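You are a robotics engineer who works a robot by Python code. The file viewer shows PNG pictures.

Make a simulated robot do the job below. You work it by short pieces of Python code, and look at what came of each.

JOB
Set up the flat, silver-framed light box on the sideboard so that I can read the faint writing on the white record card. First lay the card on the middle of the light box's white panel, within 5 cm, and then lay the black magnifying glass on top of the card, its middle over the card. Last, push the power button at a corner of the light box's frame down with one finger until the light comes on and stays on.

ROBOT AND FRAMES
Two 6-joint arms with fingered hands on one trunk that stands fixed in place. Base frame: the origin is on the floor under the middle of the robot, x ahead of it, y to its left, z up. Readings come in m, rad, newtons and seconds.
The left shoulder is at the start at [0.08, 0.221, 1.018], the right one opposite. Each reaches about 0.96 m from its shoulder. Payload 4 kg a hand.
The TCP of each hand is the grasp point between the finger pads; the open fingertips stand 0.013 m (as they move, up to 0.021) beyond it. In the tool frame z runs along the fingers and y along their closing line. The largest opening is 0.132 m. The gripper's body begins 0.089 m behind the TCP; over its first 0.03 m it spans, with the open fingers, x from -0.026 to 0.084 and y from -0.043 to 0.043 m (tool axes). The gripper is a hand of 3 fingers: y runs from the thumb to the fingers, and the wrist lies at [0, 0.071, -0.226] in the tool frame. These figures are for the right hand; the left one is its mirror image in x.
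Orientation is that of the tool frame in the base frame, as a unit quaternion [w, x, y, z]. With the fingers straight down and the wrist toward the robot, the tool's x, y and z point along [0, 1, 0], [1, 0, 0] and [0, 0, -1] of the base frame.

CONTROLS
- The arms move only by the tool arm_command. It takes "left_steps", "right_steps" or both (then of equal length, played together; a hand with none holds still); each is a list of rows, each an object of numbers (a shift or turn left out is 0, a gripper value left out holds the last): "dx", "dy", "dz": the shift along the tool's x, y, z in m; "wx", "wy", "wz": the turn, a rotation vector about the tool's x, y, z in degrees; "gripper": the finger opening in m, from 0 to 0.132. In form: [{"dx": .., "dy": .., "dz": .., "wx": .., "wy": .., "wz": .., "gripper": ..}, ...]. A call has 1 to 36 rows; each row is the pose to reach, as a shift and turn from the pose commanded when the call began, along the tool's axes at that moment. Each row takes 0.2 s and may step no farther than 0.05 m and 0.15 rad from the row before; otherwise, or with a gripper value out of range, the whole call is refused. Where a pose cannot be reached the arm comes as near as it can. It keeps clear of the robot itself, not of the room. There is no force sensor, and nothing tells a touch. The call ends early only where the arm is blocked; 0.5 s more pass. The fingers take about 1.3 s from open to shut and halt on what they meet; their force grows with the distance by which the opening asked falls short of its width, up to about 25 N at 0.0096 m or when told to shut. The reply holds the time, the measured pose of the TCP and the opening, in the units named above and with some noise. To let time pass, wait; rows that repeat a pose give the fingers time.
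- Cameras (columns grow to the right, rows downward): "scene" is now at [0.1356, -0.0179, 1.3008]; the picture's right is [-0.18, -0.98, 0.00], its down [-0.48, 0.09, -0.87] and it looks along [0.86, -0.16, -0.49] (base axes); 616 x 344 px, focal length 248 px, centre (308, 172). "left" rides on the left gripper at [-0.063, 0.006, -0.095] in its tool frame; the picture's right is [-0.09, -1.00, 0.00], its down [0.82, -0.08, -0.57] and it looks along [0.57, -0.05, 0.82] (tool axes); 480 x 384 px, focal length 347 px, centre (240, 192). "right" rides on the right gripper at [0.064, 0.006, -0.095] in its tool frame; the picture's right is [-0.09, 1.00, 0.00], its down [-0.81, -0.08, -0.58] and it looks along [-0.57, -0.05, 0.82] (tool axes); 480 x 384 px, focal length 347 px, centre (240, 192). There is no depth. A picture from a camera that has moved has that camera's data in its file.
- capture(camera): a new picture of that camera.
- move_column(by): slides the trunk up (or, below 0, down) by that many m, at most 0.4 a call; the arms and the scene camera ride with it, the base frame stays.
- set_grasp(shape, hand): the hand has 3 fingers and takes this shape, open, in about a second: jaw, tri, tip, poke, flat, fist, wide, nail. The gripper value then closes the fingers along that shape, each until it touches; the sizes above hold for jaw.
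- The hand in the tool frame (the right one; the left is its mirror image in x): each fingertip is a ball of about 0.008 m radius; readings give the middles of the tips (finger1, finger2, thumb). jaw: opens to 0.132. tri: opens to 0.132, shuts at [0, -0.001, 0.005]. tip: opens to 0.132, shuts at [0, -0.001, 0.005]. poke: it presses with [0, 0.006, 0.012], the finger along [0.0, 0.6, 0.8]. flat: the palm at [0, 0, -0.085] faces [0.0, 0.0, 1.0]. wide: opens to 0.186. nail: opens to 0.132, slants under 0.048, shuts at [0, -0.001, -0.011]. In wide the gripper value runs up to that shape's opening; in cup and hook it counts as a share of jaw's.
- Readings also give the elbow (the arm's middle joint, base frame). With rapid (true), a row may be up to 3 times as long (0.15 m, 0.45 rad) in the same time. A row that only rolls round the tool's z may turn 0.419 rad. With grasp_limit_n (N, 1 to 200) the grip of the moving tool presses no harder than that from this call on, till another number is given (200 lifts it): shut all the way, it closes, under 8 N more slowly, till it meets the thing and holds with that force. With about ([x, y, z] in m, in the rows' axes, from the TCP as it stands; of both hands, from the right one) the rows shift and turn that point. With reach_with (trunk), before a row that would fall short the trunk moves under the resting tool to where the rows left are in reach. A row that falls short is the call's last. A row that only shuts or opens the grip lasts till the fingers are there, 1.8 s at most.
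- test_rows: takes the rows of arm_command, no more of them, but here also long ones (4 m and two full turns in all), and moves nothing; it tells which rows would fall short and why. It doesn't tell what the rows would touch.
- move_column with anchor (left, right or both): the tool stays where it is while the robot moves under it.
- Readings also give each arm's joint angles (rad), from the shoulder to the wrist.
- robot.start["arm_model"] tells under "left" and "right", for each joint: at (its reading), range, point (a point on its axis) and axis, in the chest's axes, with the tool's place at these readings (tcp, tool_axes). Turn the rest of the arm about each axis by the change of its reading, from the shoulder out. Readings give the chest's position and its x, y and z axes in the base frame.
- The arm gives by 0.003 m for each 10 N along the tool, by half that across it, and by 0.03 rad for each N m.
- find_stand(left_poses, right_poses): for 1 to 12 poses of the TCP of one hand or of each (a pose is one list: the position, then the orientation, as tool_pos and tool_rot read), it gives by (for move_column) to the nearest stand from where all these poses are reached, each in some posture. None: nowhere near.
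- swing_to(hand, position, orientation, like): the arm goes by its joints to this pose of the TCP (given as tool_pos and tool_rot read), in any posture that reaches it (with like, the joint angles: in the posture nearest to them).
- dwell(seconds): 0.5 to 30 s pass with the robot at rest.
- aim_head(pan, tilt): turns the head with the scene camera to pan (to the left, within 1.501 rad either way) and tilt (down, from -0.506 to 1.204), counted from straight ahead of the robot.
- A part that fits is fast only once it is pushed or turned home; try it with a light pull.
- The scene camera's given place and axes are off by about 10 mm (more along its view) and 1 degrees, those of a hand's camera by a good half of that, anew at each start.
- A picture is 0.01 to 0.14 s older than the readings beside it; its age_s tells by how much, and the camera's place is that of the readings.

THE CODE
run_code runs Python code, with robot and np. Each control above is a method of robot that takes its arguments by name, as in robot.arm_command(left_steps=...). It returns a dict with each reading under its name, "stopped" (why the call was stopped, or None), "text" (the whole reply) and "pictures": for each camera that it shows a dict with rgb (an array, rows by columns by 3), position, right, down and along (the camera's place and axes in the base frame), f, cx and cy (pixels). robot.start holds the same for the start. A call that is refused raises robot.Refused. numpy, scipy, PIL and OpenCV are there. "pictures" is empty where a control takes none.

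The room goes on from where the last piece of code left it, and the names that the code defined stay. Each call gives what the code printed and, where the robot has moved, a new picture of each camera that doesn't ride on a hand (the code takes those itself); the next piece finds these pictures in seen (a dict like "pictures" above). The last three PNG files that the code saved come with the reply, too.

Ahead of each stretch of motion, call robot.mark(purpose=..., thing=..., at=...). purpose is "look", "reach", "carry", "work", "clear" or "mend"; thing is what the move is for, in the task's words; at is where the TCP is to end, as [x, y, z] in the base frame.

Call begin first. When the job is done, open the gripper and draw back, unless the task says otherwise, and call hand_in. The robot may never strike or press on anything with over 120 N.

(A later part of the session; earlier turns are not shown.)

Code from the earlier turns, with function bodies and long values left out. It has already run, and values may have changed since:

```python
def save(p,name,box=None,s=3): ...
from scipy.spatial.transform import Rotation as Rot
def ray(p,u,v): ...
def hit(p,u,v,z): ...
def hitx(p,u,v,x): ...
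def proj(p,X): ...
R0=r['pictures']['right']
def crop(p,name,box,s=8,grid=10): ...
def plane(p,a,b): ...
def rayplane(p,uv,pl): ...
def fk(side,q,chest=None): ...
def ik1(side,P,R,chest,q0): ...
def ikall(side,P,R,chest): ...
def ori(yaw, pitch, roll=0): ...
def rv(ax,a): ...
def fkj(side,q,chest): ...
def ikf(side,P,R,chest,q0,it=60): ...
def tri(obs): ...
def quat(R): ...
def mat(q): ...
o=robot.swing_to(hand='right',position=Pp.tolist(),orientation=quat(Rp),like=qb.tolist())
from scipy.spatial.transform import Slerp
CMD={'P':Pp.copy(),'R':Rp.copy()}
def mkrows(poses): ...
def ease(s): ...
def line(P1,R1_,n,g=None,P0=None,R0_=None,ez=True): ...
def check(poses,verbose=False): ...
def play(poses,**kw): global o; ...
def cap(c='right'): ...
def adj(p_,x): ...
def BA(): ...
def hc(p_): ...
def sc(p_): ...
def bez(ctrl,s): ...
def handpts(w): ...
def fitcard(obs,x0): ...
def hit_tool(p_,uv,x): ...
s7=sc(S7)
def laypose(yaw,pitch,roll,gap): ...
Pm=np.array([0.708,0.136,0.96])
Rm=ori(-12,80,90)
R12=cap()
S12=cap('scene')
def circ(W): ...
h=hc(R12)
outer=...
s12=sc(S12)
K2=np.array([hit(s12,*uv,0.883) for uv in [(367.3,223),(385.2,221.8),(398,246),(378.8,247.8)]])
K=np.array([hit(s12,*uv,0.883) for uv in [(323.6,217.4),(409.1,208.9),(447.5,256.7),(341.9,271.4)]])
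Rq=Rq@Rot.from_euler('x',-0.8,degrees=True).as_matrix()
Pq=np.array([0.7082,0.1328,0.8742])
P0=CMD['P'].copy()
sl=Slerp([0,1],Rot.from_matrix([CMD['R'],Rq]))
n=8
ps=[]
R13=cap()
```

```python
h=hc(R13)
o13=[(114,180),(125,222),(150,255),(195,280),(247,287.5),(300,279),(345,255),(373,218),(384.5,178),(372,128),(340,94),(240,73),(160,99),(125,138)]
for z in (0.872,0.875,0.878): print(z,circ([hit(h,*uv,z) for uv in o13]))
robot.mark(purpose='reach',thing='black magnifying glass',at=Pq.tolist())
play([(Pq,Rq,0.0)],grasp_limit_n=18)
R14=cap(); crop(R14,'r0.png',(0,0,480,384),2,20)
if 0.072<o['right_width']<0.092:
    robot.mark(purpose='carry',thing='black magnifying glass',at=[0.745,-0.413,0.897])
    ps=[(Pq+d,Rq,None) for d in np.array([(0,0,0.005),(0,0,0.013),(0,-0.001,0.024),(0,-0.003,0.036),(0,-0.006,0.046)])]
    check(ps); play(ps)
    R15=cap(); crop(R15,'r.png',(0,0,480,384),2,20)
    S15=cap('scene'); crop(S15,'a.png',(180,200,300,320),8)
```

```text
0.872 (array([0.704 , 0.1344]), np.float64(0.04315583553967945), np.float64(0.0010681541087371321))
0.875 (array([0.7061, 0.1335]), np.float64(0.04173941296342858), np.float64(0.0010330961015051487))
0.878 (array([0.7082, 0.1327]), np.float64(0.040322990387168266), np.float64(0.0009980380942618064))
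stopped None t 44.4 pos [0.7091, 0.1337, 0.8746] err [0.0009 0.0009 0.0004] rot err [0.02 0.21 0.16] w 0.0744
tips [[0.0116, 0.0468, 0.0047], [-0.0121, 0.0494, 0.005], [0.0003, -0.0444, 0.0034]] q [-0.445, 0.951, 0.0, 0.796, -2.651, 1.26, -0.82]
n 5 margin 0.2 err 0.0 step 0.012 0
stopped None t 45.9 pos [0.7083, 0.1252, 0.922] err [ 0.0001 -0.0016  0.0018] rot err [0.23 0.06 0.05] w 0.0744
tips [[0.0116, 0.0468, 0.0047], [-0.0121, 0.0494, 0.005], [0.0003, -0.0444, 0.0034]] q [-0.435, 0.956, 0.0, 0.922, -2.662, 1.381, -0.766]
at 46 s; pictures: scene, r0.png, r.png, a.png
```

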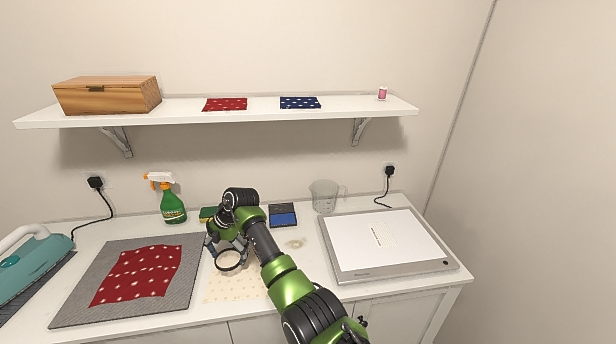

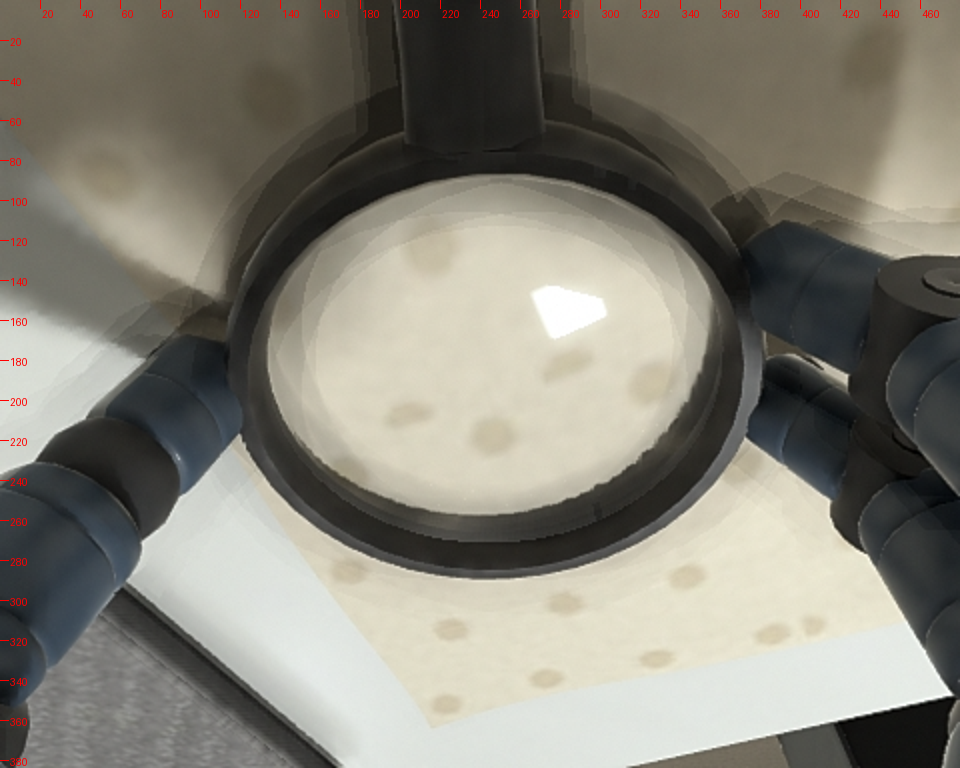

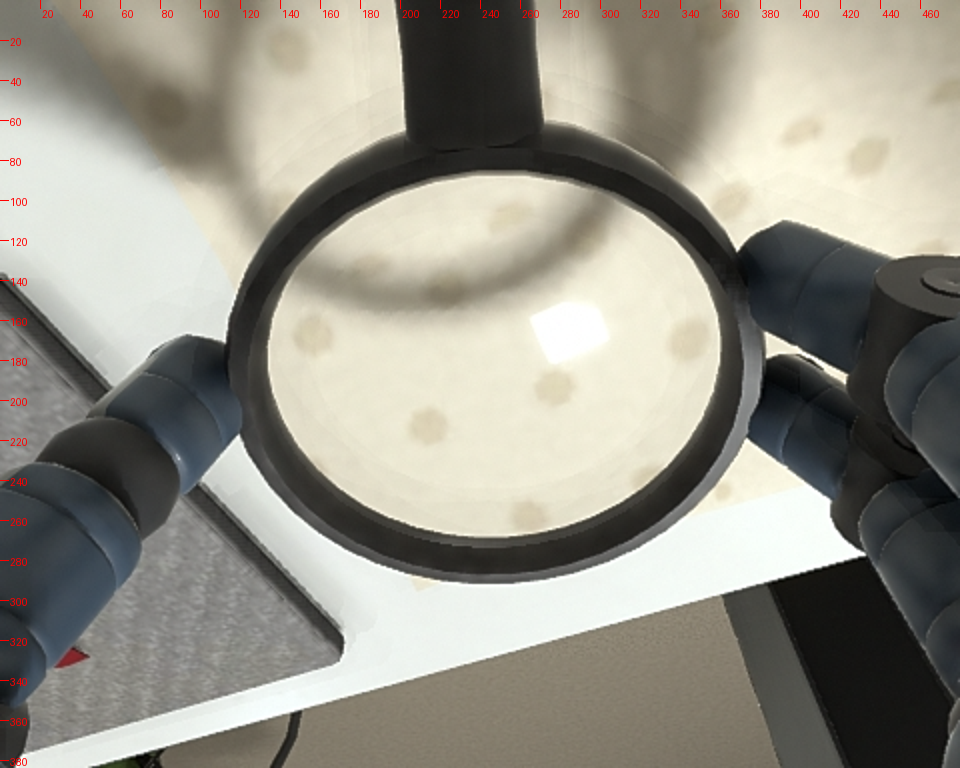

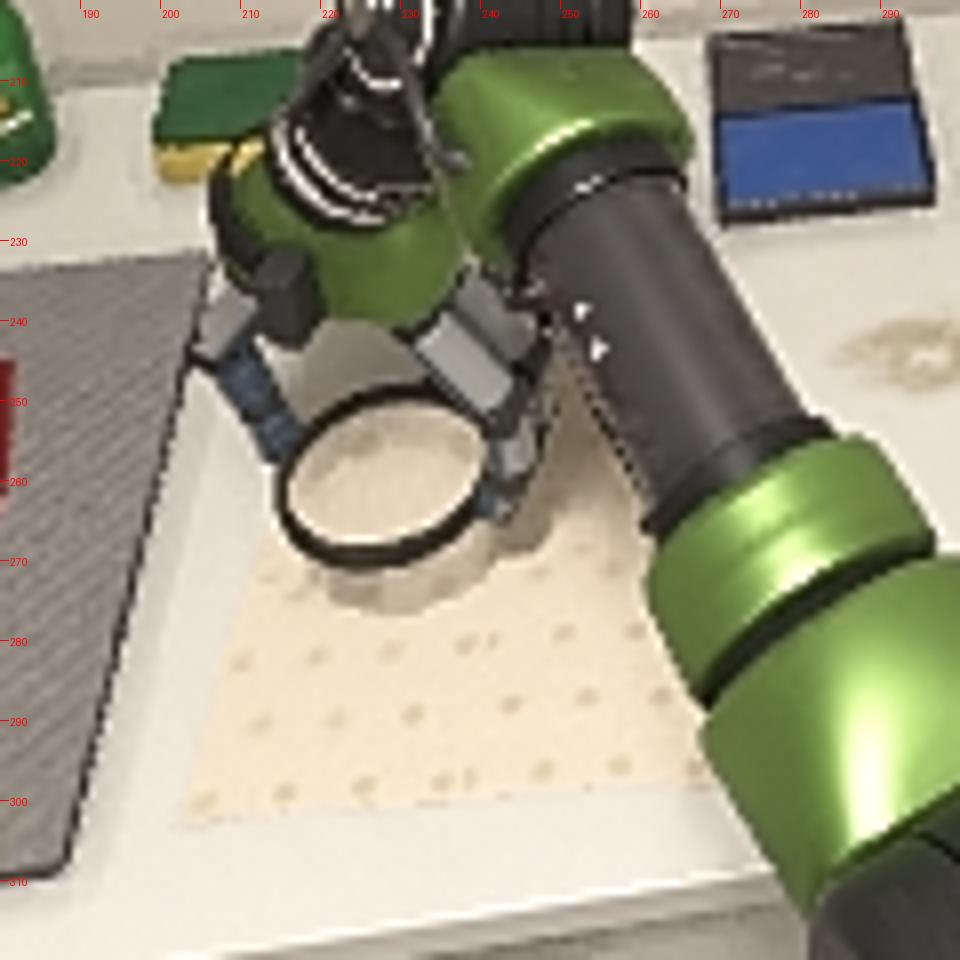

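```python
Rz=ori(-15,90,90)@Rot.from_euler('x',-0.8,degrees=True).as_matrix()
Pz=np.array([0.7435,-0.4148,0.8968])
P0=CMD['P'].copy(); sl=Slerp([0,1],Rot.from_matrix([CMD['R'],Rz])); n=22
ps=[]
for i in range(1,n+1):
    s=min(1,ease(i/n)); ps.append((bez([P0,P0+[0,-0.08,0.04],(0.715,-0.22,0.97),Pz+[-0.005,0,0.07],Pz+[0,0,0.003]],s),sl(s).as_matrix(),None))
ps.append((Pz,Rz,None))
check(ps); print(np.array([p_[0] for p_ in ps])[:,1:].round(3).tolist())
t_=robot.test_rows(right_steps=mkrows(ps))['text']; print(t_)
if 'every row is in reach' in t_:
    robot.mark(purpose='carry',thing='black magnifying glass',at=Pz.tolist())
    play(ps)
    R16=cap(); crop(R16,'r.png',(0,0,480,384),3,20)
    S16=cap('scene'); crop(S16,'a.png',(310,185,480,320),8)
```

```text
n 23 margin 0.14 err 0.0 step 0.045 0.005
[[0.12, 0.923], [0.109, 0.927], [0.094, 0.932], [0.074, 0.937], [0.048, 0.942], [0.017, 0.947], [-0.019, 0.951], [-0.06, 0.955], [-0.103, 0.957], [-0.148, 0.959], [-0.192, 0.959], [-0.236, 0.958], [-0.275, 0.956], [-0.311, 0.953], [-0.342, 0.948], [-0.366, 0.941], [-0.385, 0.934], [-0.399, 0.927], [-0.407, 0.919], [-0.412, 0.912], [-0.414, 0.905], [-0.415, 0.9], [-0.415, 0.897]]
every row is in reach
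right fingertips at the last pose, as now bent (base frame): [[0.743, -0.462, 0.892], [0.719, -0.459, 0.893], [0.755, -0.371, 0.893]]
stopped None t 51.7 pos [0.743, -0.4133, 0.8971] err [-0.0005  0.0015  0.0003] rot err [0.04 0.35 0.05] w 0.0744
tips [[0.0116, 0.0468, 0.0047], [-0.0121, 0.0494, 0.005], [0.0003, -0.0444, 0.0034]] q [0.382, 1.084, 0.0, 0.597, -2.45, 1.735, -1.592]
at 52 s; pictures: scene, r.png, a.png
```

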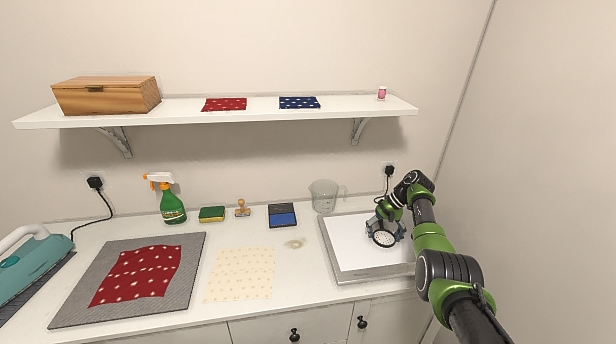

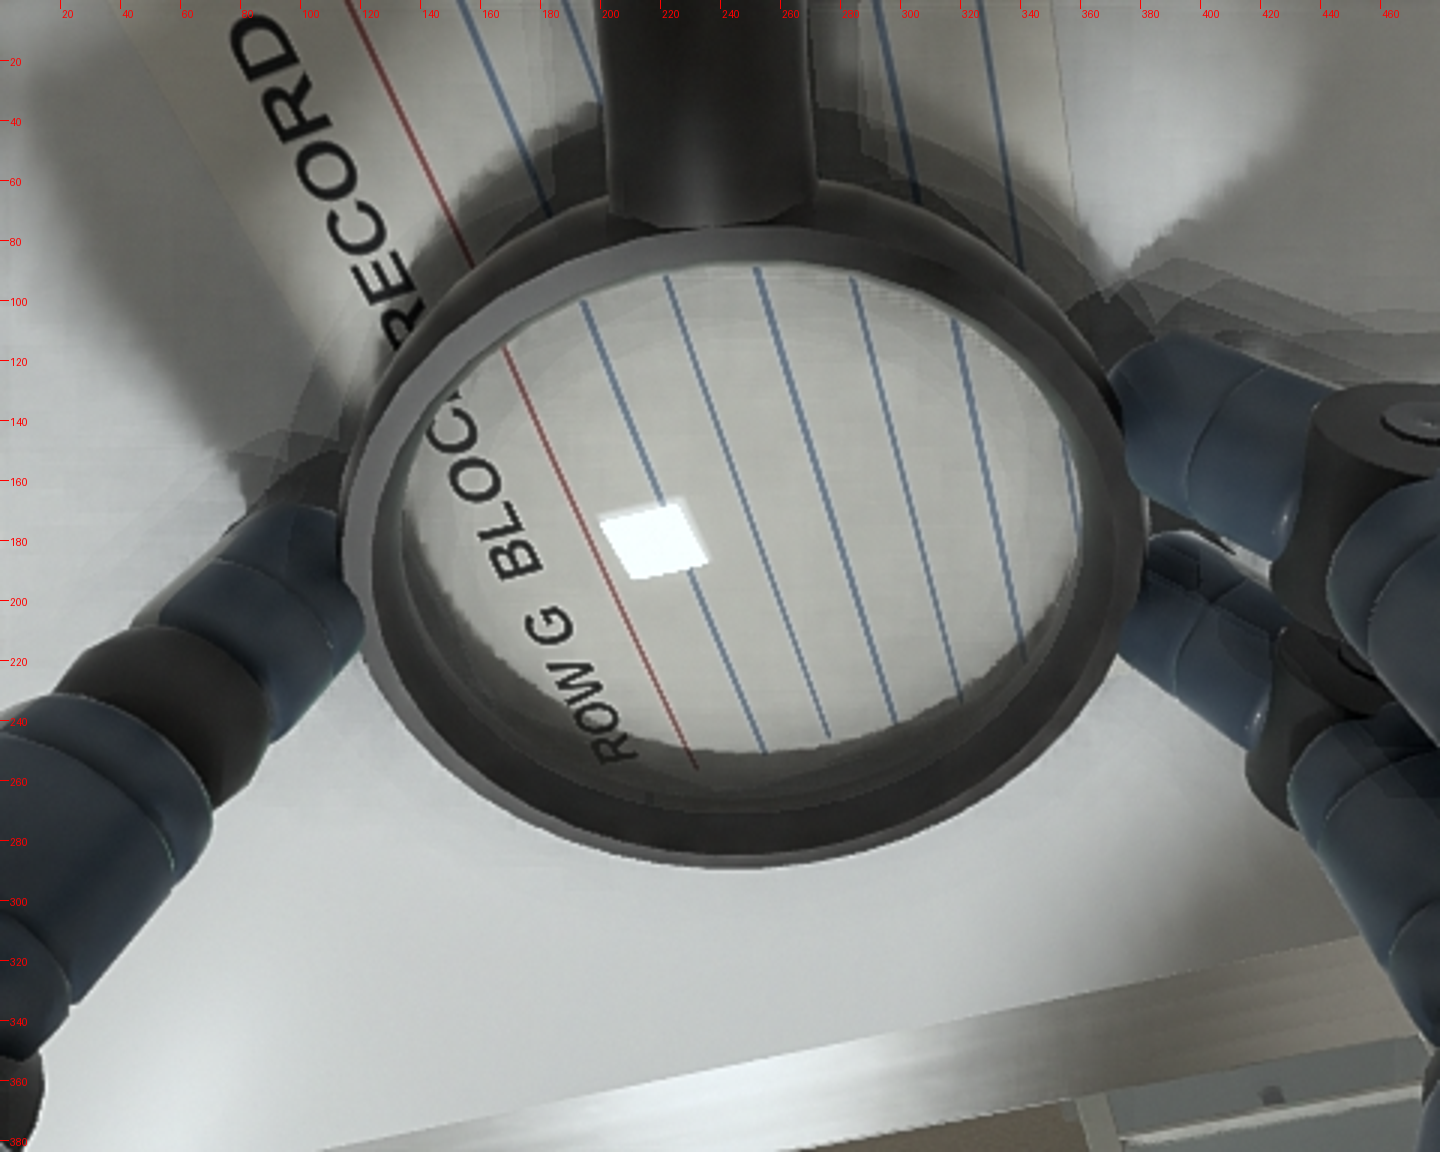

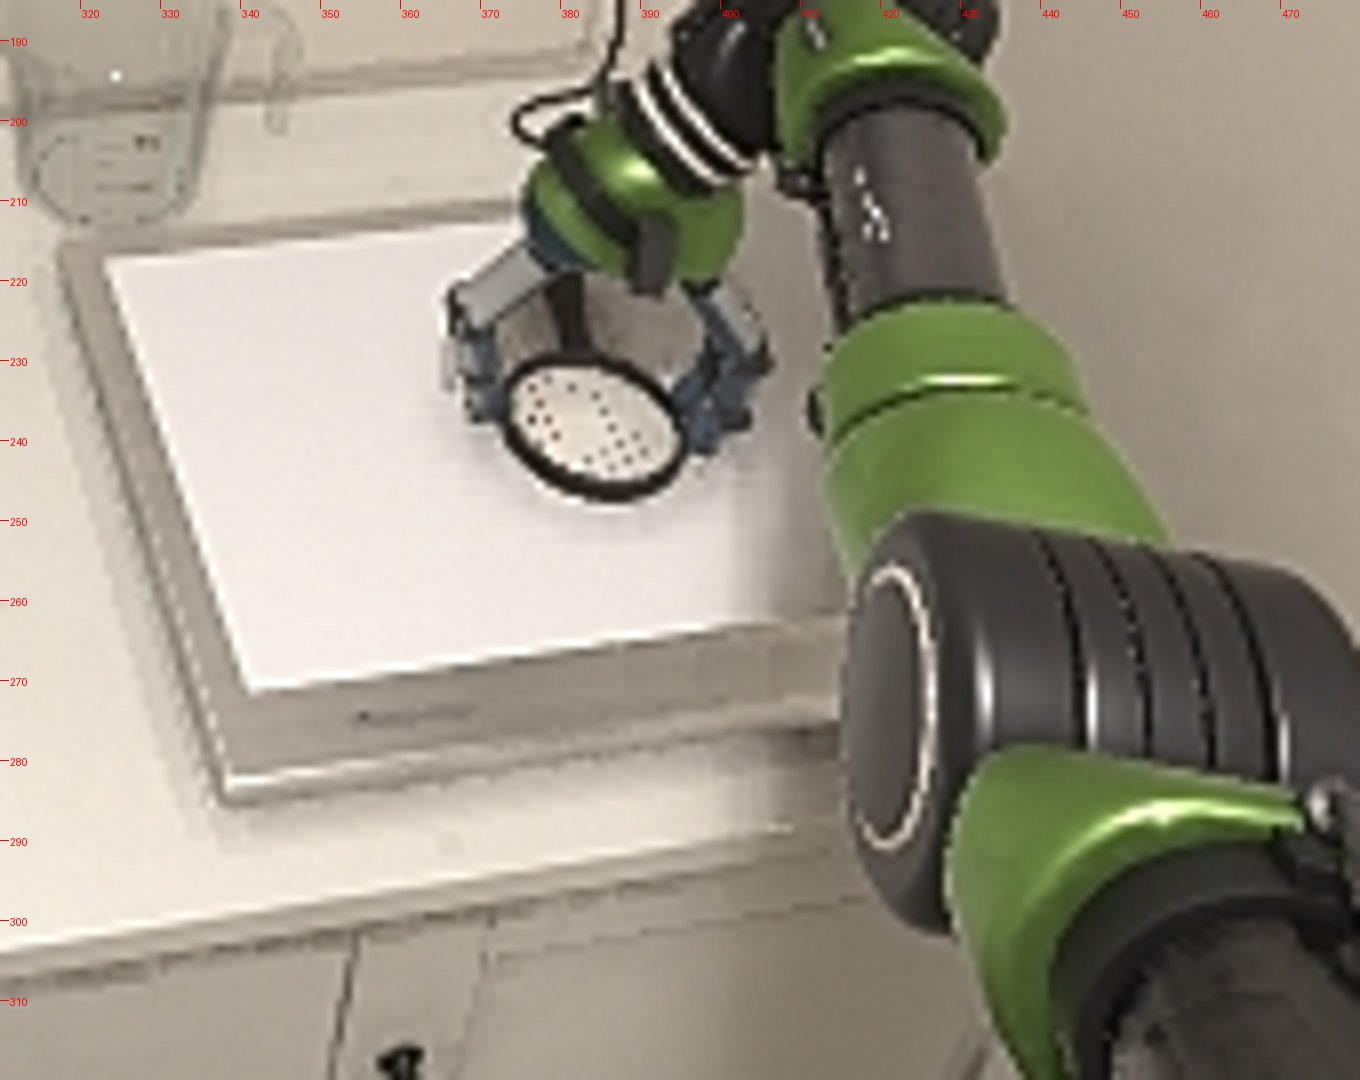

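```python
print('side wall',hit(R0,376,162,0.08),hit(R0,250,172,0.08),hitx(s7,429,205,1.06))
BT=np.array([0.604,-0.574,0.886])
Rb=ori(-25,90,90)
Pb=np.r_[(BT-Rb@[0,0.006,0])[:2],0.955]
P1=Pz+[0,0,-0.0012]
ps=[(P1,Rz,None),(P1,Rz,0.104),(P1+[0,0,0.008],Rz,None),(P1+[0,0,0.022],Rz,None)]
sl=Slerp([0,1],Rot.from_matrix([Rz,Rb])); n=9; P0=ps[-1][0]
for i in range(1,n+1):
    s=1-(1-i/n)**1.5; ps.append((bez([P0,P0+[0,0,0.045],Pb+[0.04,0.045,0.025],Pb],s),sl(s).as_matrix(),None))
check(ps,True)
robot.mark(purpose='clear',thing='black magnifying glass',at=Pb.tolist())
t_=robot.test_rows(right_steps=mkrows(ps))['text']; print(t_)
```

```text
side wall [ 0.6936 -0.8282  0.08  ] [ 0.2388 -0.8282  0.08  ] [ 1.06   -0.8542  0.7436]
[ 0.744 -0.415  0.896] [ 0.38  1.11  0.54 -2.46  1.71 -1.61] dq 0.06 wr [ 0.73 -0.48  1.12] el [ 0.41 -0.35  1.13]
[ 0.744 -0.415  0.896] [ 0.38  1.11  0.54 -2.46  1.71 -1.61] dq 0.0 wr [ 0.73 -0.48  1.12] el [ 0.41 -0.35  1.13]
[ 0.744 -0.415  0.904] [ 0.38  1.11  0.57 -2.46  1.72 -1.6 ] dq 0.03 wr [ 0.73 -0.48  1.13] el [ 0.41 -0.35  1.13]
[ 0.744 -0.415  0.918] [ 0.38  1.11  0.6  -2.45  1.76 -1.57] dq 0.04 wr [ 0.73 -0.48  1.14] el [ 0.41 -0.35  1.13]
[ 0.737 -0.423  0.937] [ 0.4   1.08  0.71 -2.44  1.81 -1.51] dq 0.11 wr [ 0.72 -0.49  1.16] el [ 0.4  -0.36  1.12]
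[ 0.72  -0.442  0.951] [ 0.43  1.04  0.83 -2.42  1.88 -1.46] dq 0.12 wr [ 0.7  -0.51  1.18] el [ 0.39 -0.37  1.11]
[ 0.698 -0.466  0.961] [ 0.48  1.01  0.92 -2.4   1.94 -1.43] dq 0.1 wr [ 0.67 -0.53  1.19] el [ 0.38 -0.38  1.1 ]
[ 0.675 -0.492  0.965] [ 0.53  0.98  1.   -2.38  1.99 -1.42] dq 0.07 wr [ 0.65 -0.56  1.19] el [ 0.37 -0.39  1.09]
[ 0.653 -0.516  0.966] [ 0.58  0.96  1.05 -2.37  2.02 -1.42] dq 0.05 wr [ 0.63 -0.58  1.19] el [ 0.35 -0.4   1.08]
[ 0.635 -0.537  0.965] [ 0.62  0.94  1.08 -2.36  2.05 -1.43] dq 0.04 wr [ 0.61 -0.6   1.19] el [ 0.34 -0.41  1.08]
[ 0.621 -0.553  0.961] [ 0.66  0.93  1.09 -2.36  2.06 -1.44] dq 0.03 wr [ 0.59 -0.62  1.19] el [ 0.34 -0.42  1.07]
[ 0.611 -0.563  0.958] [ 0.68  0.92  1.1  -2.36  2.07 -1.45] dq 0.02 wr [ 0.58 -0.63  1.18] el [ 0.33 -0.42  1.07]
[ 0.607 -0.569  0.955] [ 0.69  0.91  1.1  -2.36  2.07 -1.46] dq 0.01 wr [ 0.58 -0.63  1.18] el [ 0.33 -0.43  1.07]
n 13 margin -0.06 err 0.0 step 0.035 0.028
right hand would fall short: row 9, 10, 11, 12, 13 (row 9: joint 5 at its end (1 is at the shoulder); short by 0.012 m and 0.0 rad; the last pose is in reach with the trunk moved by 0.05 m; with reach_with the robot looks for a place from which the rows are in reach)
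right fingertips at the last pose, as now bent (base frame): [[0.598, -0.615, 0.95], [0.575, -0.608, 0.95], [0.626, -0.528, 0.952]]
at 52 s; pictures: scene
```

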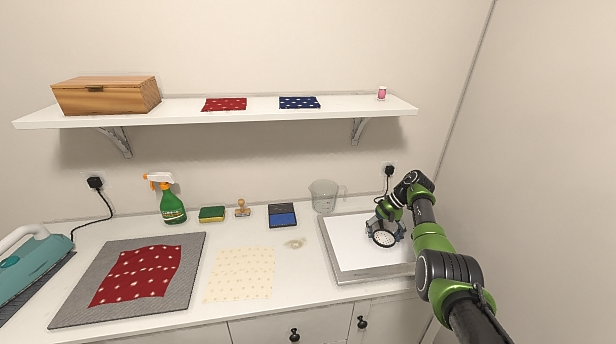

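```python
Rb=ori(-52,90,90)
Pb=np.r_[(BT-Rb@[0,0.006,0])[:2],0.95]
ps=[(P1,Rz,None),(P1,Rz,0.104),(P1+[0,0,0.008],Rz,None),(P1+[0,0,0.022],Rz,None)]
sl=Slerp([0,1],Rot.from_matrix([Rz,Rb])); n=9; P0=ps[-1][0]
for i in range(1,n+1):
    s=1-(1-i/n)**1.5; ps.append((bez([P0,P0+[0,0,0.045],Pb+[0.04,0.045,0.02],Pb],s),sl(s*s*(3-2*s)*0.5+0.5*s).as_matrix(),None))
check(ps)
t_=robot.test_rows(right_steps=mkrows(ps))['text']; print(t_)
if 'every row is in reach' in t_:
    robot.mark(purpose='clear',thing='black magnifying glass',at=Pb.tolist())
    play(ps)
    R17=cap(); crop(R17,'r.png',(0,0,480,384),3,20)
    S17=cap('scene'); crop(S17,'a.png',(310,185,480,320),8)
```

```text
n 13 margin 0.16 err 0.0 step 0.035 0.11
every row is in reach
right fingertips at the last pose, as now bent (base frame): [[0.58, -0.608, 0.945], [0.563, -0.591, 0.945], [0.644, -0.543, 0.947]]
stopped None t 56.3 pos [0.6079, -0.5677, 0.9503] err [-0.0008  0.0026  0.0003] rot err [0.15 0.31 0.3 ] w 0.1024
tips [[0.0114, 0.0597, 0.0047], [-0.0125, 0.0596, 0.0054], [-0.0002, -0.0612, 0.0041]] q [0.693, 0.812, 0.0, 1.292, -2.429, 1.85, -1.066]
at 56 s; pictures: scene, r.png, a.png
```

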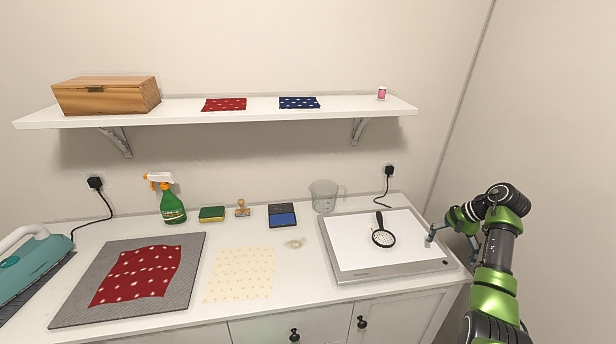

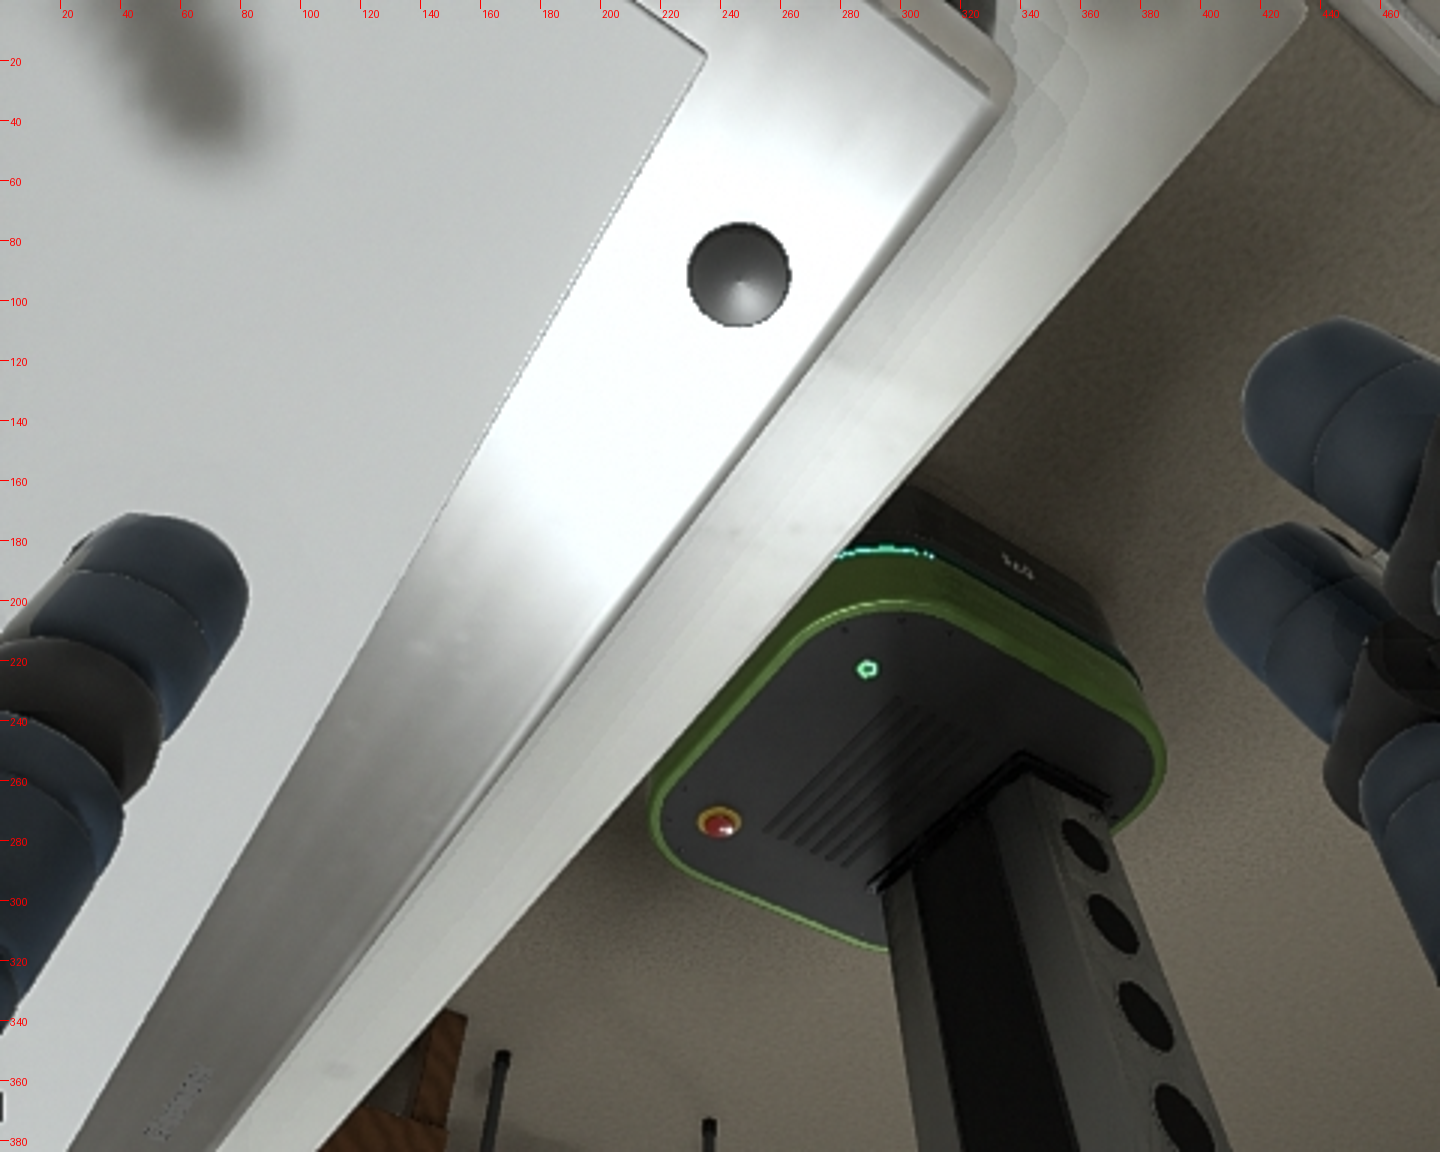

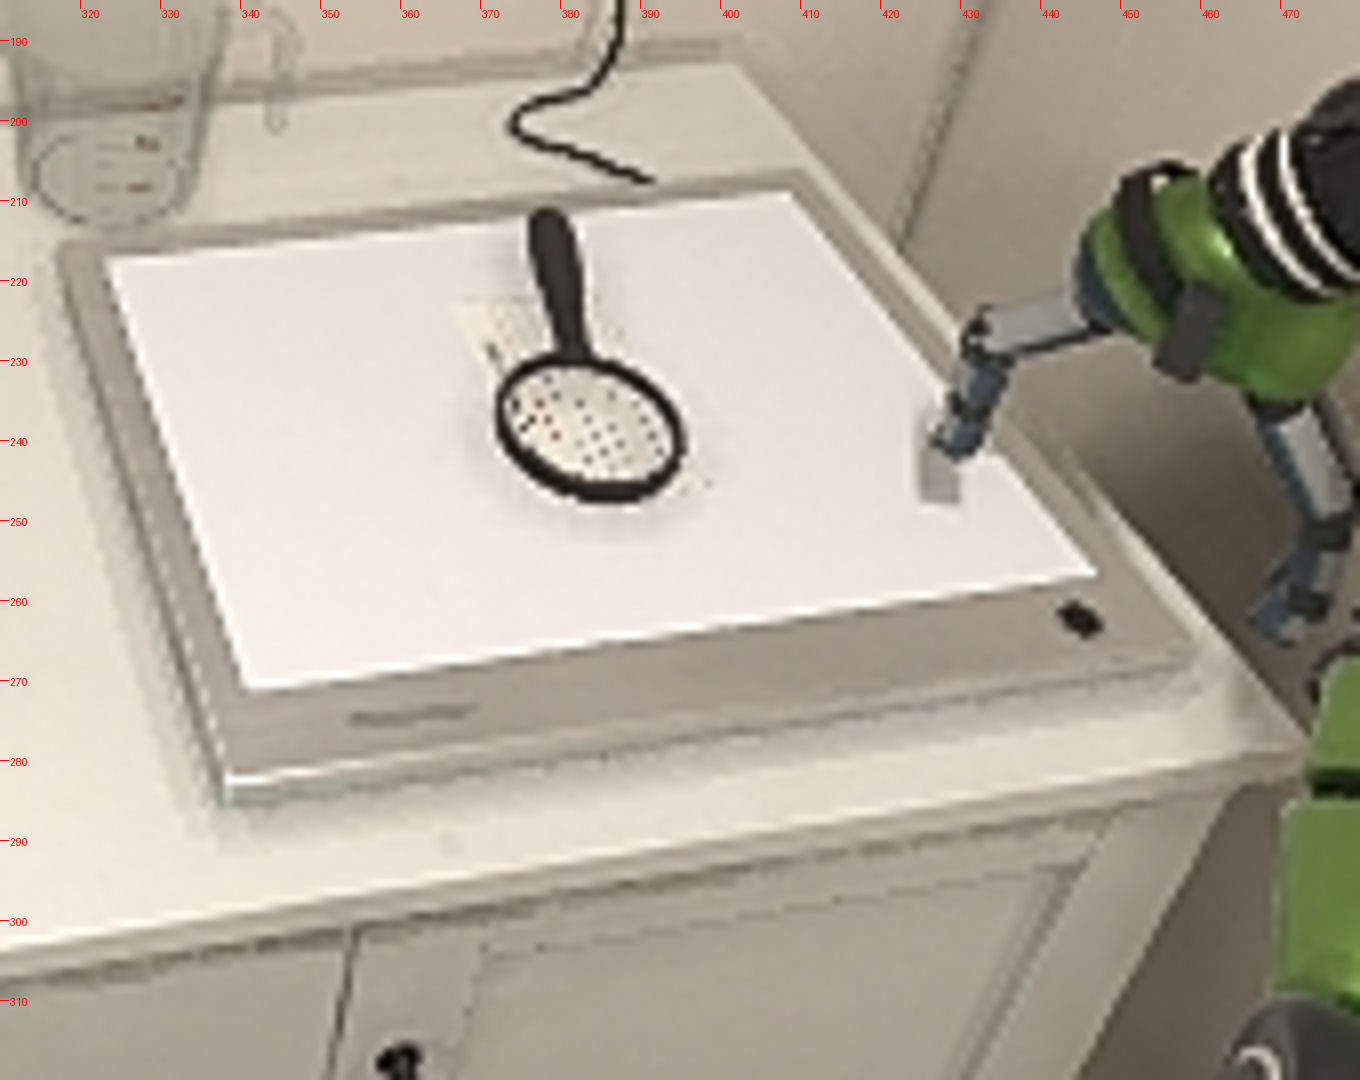

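```python
h=hc(R17); s17=sc(S17)
print(tri([(h,(246.4,92)),(s17,(445,262.3))]), tri([(h,(235.5,18)),(s17,(447.2,256.7))]))
for z in (0.883,0.886,0.889): print(hit(h,246.4,93,z),np.linalg.norm(hit(h,229,92,z)-hit(h,263.7,92,z)))
robot.mark(purpose='reach',thing='power button',at=[0.608,-0.572,0.897])
o=robot.set_grasp(shape='poke',hand='right'); print(o['text'])
R18=cap(); crop(R18,'r.png',(0,0,480,384),3,20)
S18=cap('scene'); crop(S18,'a.png',(400,185,520,300),8)
```

```text
(array([ 0.6105, -0.5772,  0.8796]), [array([ 4.7, -0.5]), array([-0.7, -0.4])]) (array([ 0.6314, -0.6009,  0.8788]), [array([ 5.5, -0.7]), array([-0.7, -0.4])])
[ 0.6127 -0.5764  0.883 ] 0.01590145140938034
[ 0.6133 -0.5772  0.886 ] 0.015595864243249031
[ 0.6139 -0.5781  0.889 ] 0.015290277077117727
clock: 57.9
left_tool_pos: [0.4469, 0.598, 0.6664]
left_tool_rot: [-0.005, 0.685, 0.685, 0.247]
left_width: 0.1318
left_shape: jaw
left_fingertips: [[-0.0119, 0.0739, 0.0047], [0.012, 0.0736, 0.0049], [-0.0006, -0.0745, 0.0038]]
left_joint angles: [0.691, 0.22, 0.0, 1.4, -0.476, -1.689, -0.607]
left_elbow: [0.1704, 0.2952, 0.9074]
right_tool_pos: [0.6077, -0.5681, 0.9503]
right_tool_rot: [0.0, 0.9, -0.436, -0.003]
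right_width: 0.0002
right_shape: poke
right_fingertips: [[0.0126, 0.0135, -0.0197], [-0.0123, 0.0141, -0.0202], [0.0004, 0.0264, -0.0125]]
right_joint angles: [0.693, 0.812, 0.0, 1.29, -2.429, 1.85, -1.066]
right_elbow: [0.3092, -0.4097, 1.0348]
trunk travel left (down, up): [-0.521, 0.319]
chest position: [0.0029, 0.0001, 1.2672]
chest axes: [[1.0, 0.0, -0.0026], [0.0, 1.0, 0.0004], [0.0026, -0.0004, 1.0]]
head pan, tilt: [-0.182, 0.508]
at 58 s; pictures: scene, r.png, a.png
```

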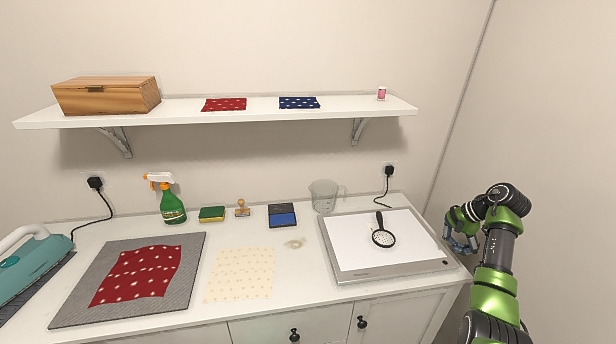

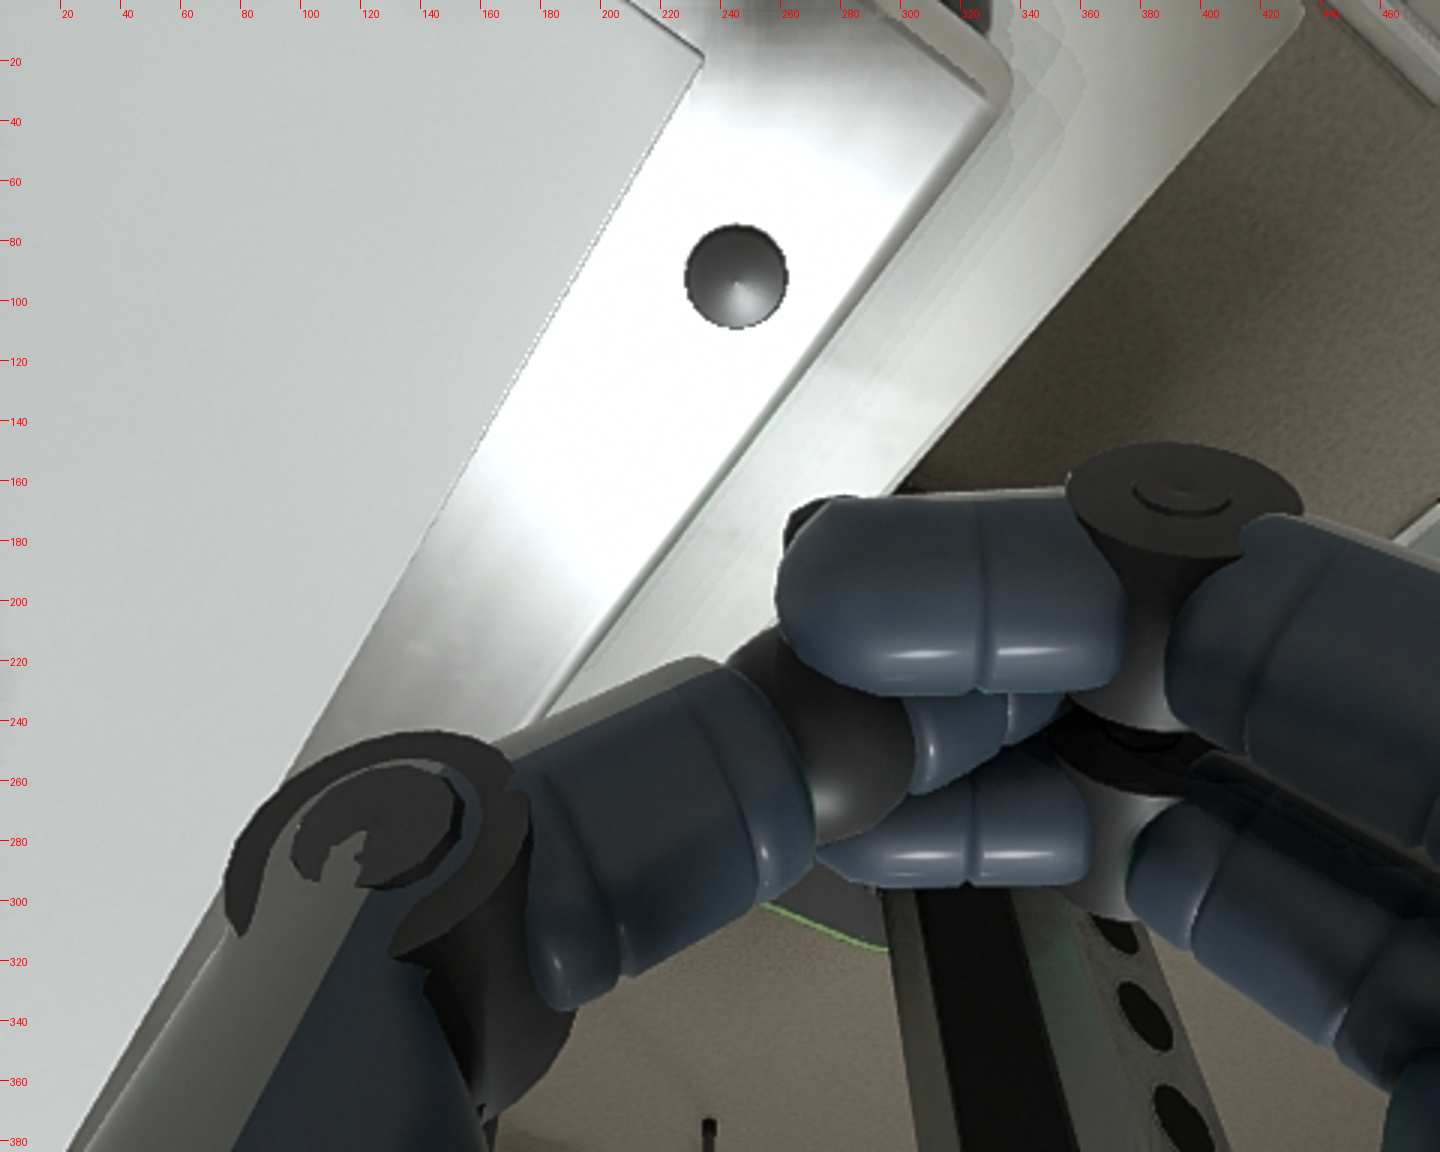

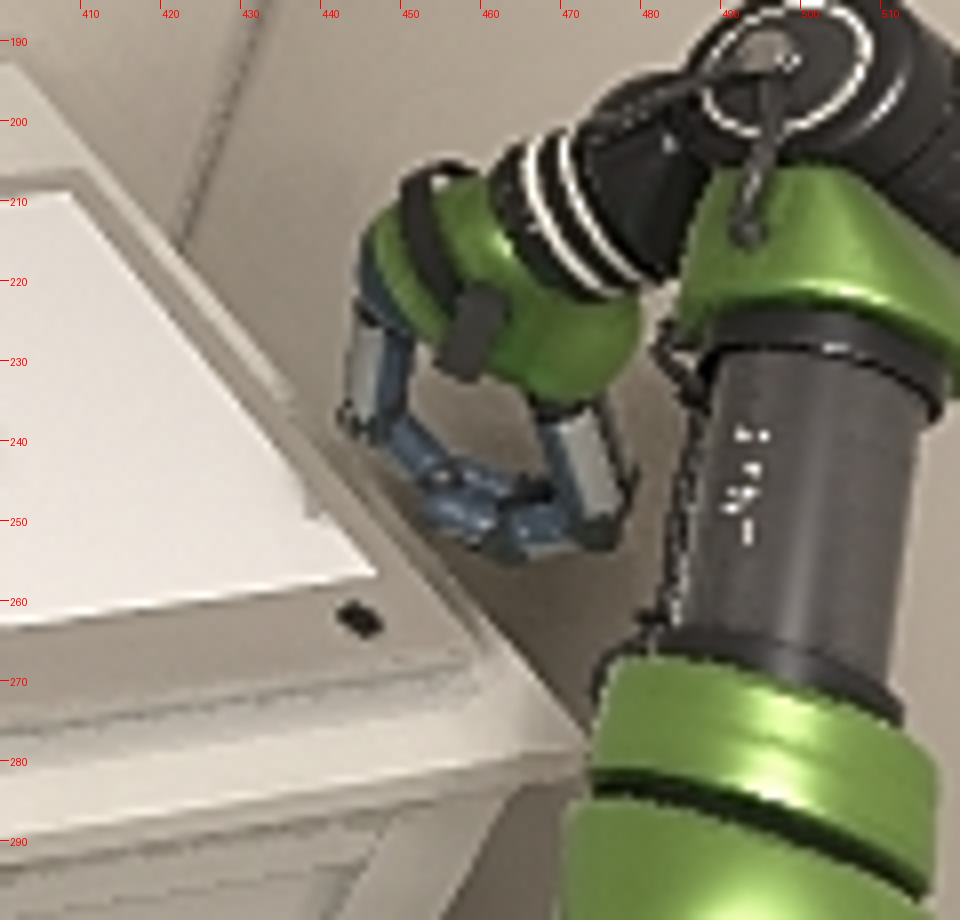

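```python
r_=robot.capture(camera='right'); print(r_['text'])
R19=r_['pictures']['right']; crop(R19,'r.png',(0,0,480,384),2,20)
t_=robot.test_rows(right_steps=[{'dz':0.0}]); print(t_['text'])
```

```text
taken
every row is in reach
right fingertips at the last pose, as now bent (base frame): [[0.606, -0.588, 0.97], [0.59, -0.569, 0.97], [0.588, -0.586, 0.962]]
at 58 s; pictures: scene, r.png
```

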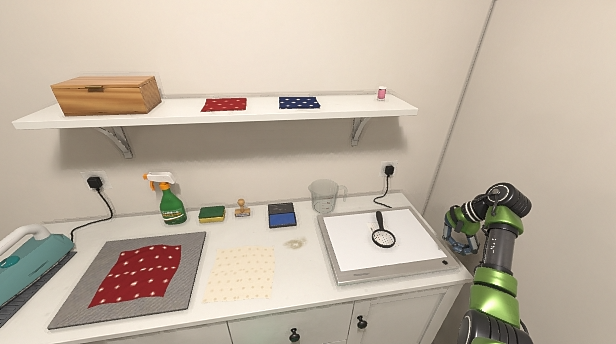

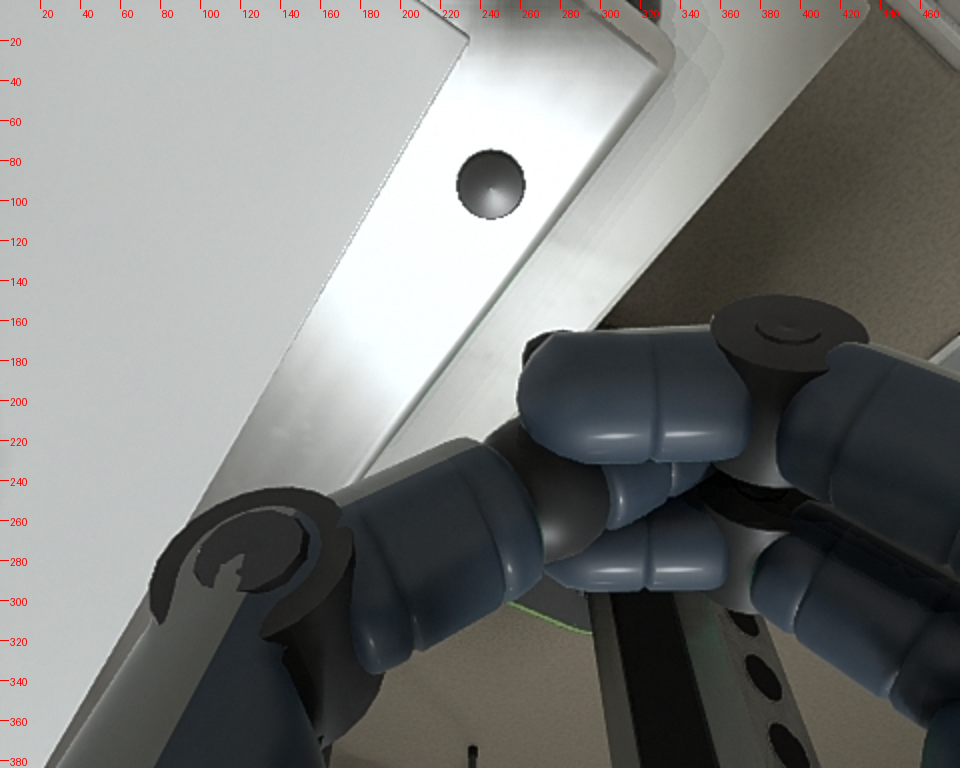

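```python
BT=np.array([0.6125,-0.5765,0.886])
Pn=np.r_[(BT-Rb@[0,0.004,0])[:2],0.918]
ps=line(Pn,Rb,5,g=0.132); check(ps)
robot.mark(purpose='reach',thing='power button',at=[Pn[0],Pn[1],0.898])
play(ps,grasp_limit_n=200)
print(o['right_shape'])
R20=cap(); crop(R20,'r.png',(0,0,480,384),3,20)
```

```text
n 5 margin 0.18 err 0.0 step 0.009 0.0
stopped None t 59.4 pos [0.6154, -0.573, 0.9176] err [-0.0003  0.001  -0.0004] rot err [ 0.21 -0.1  -0.1 ] w 0.0002
tips [[0.0118, 0.0142, -0.022], [-0.0125, 0.0143, -0.0218], [0.0003, 0.026, -0.0141]] q [0.693, 0.796, 0.0, 1.222, -2.443, 1.775, -1.121]
poke
at 59 s; pictures: scene, r.png
```

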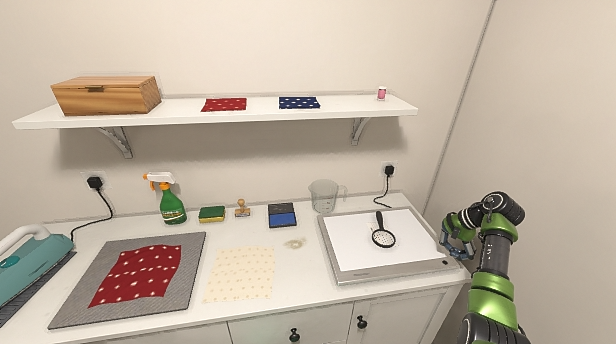

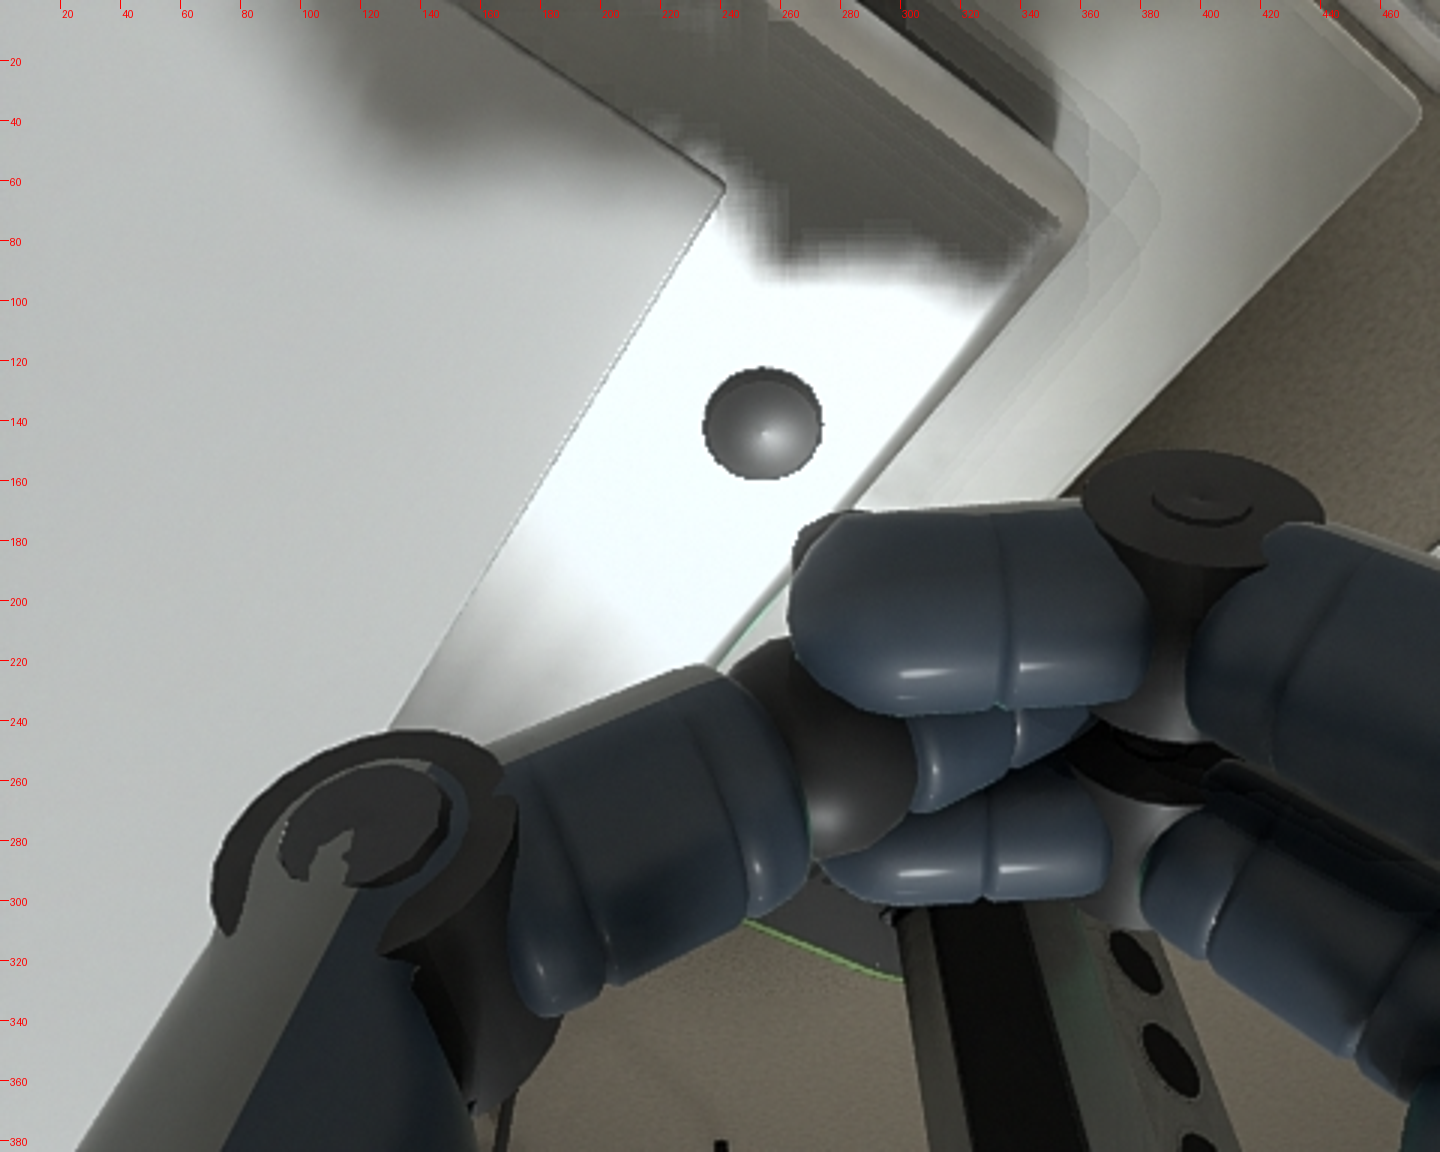

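```python
h18=hc(R18); h20=hc(R20)
print('corner',tri([(h18,(234.7,18.7)),(h20,(242,61.5))]))
print('top',tri([(h18,(245.4,93.3)),(h20,(254.3,143))]))
for z in (0.883,0.886,0.889): print(hit(h20,254.3,143,z),hit(h18,245.4,93.3,z))
crop(R20,'b.png',(220,110,290,175),12)
```

```text
corner (array([ 0.6345, -0.6033,  0.9043]), [array([ 1.3, -0.2]), array([-1.5,  0.2])])
top (array([ 0.6158, -0.5815,  0.8996]), [array([ 1.1, -0.1]), array([-1.3,  0.2])])
[ 0.6104 -0.575   0.883 ] [ 0.6128 -0.5764  0.883 ]
[ 0.6113 -0.5762  0.886 ] [ 0.6134 -0.5773  0.886 ]
[ 0.6122 -0.5774  0.889 ] [ 0.614  -0.5781  0.889 ]
at 59 s; pictures: b.png
```

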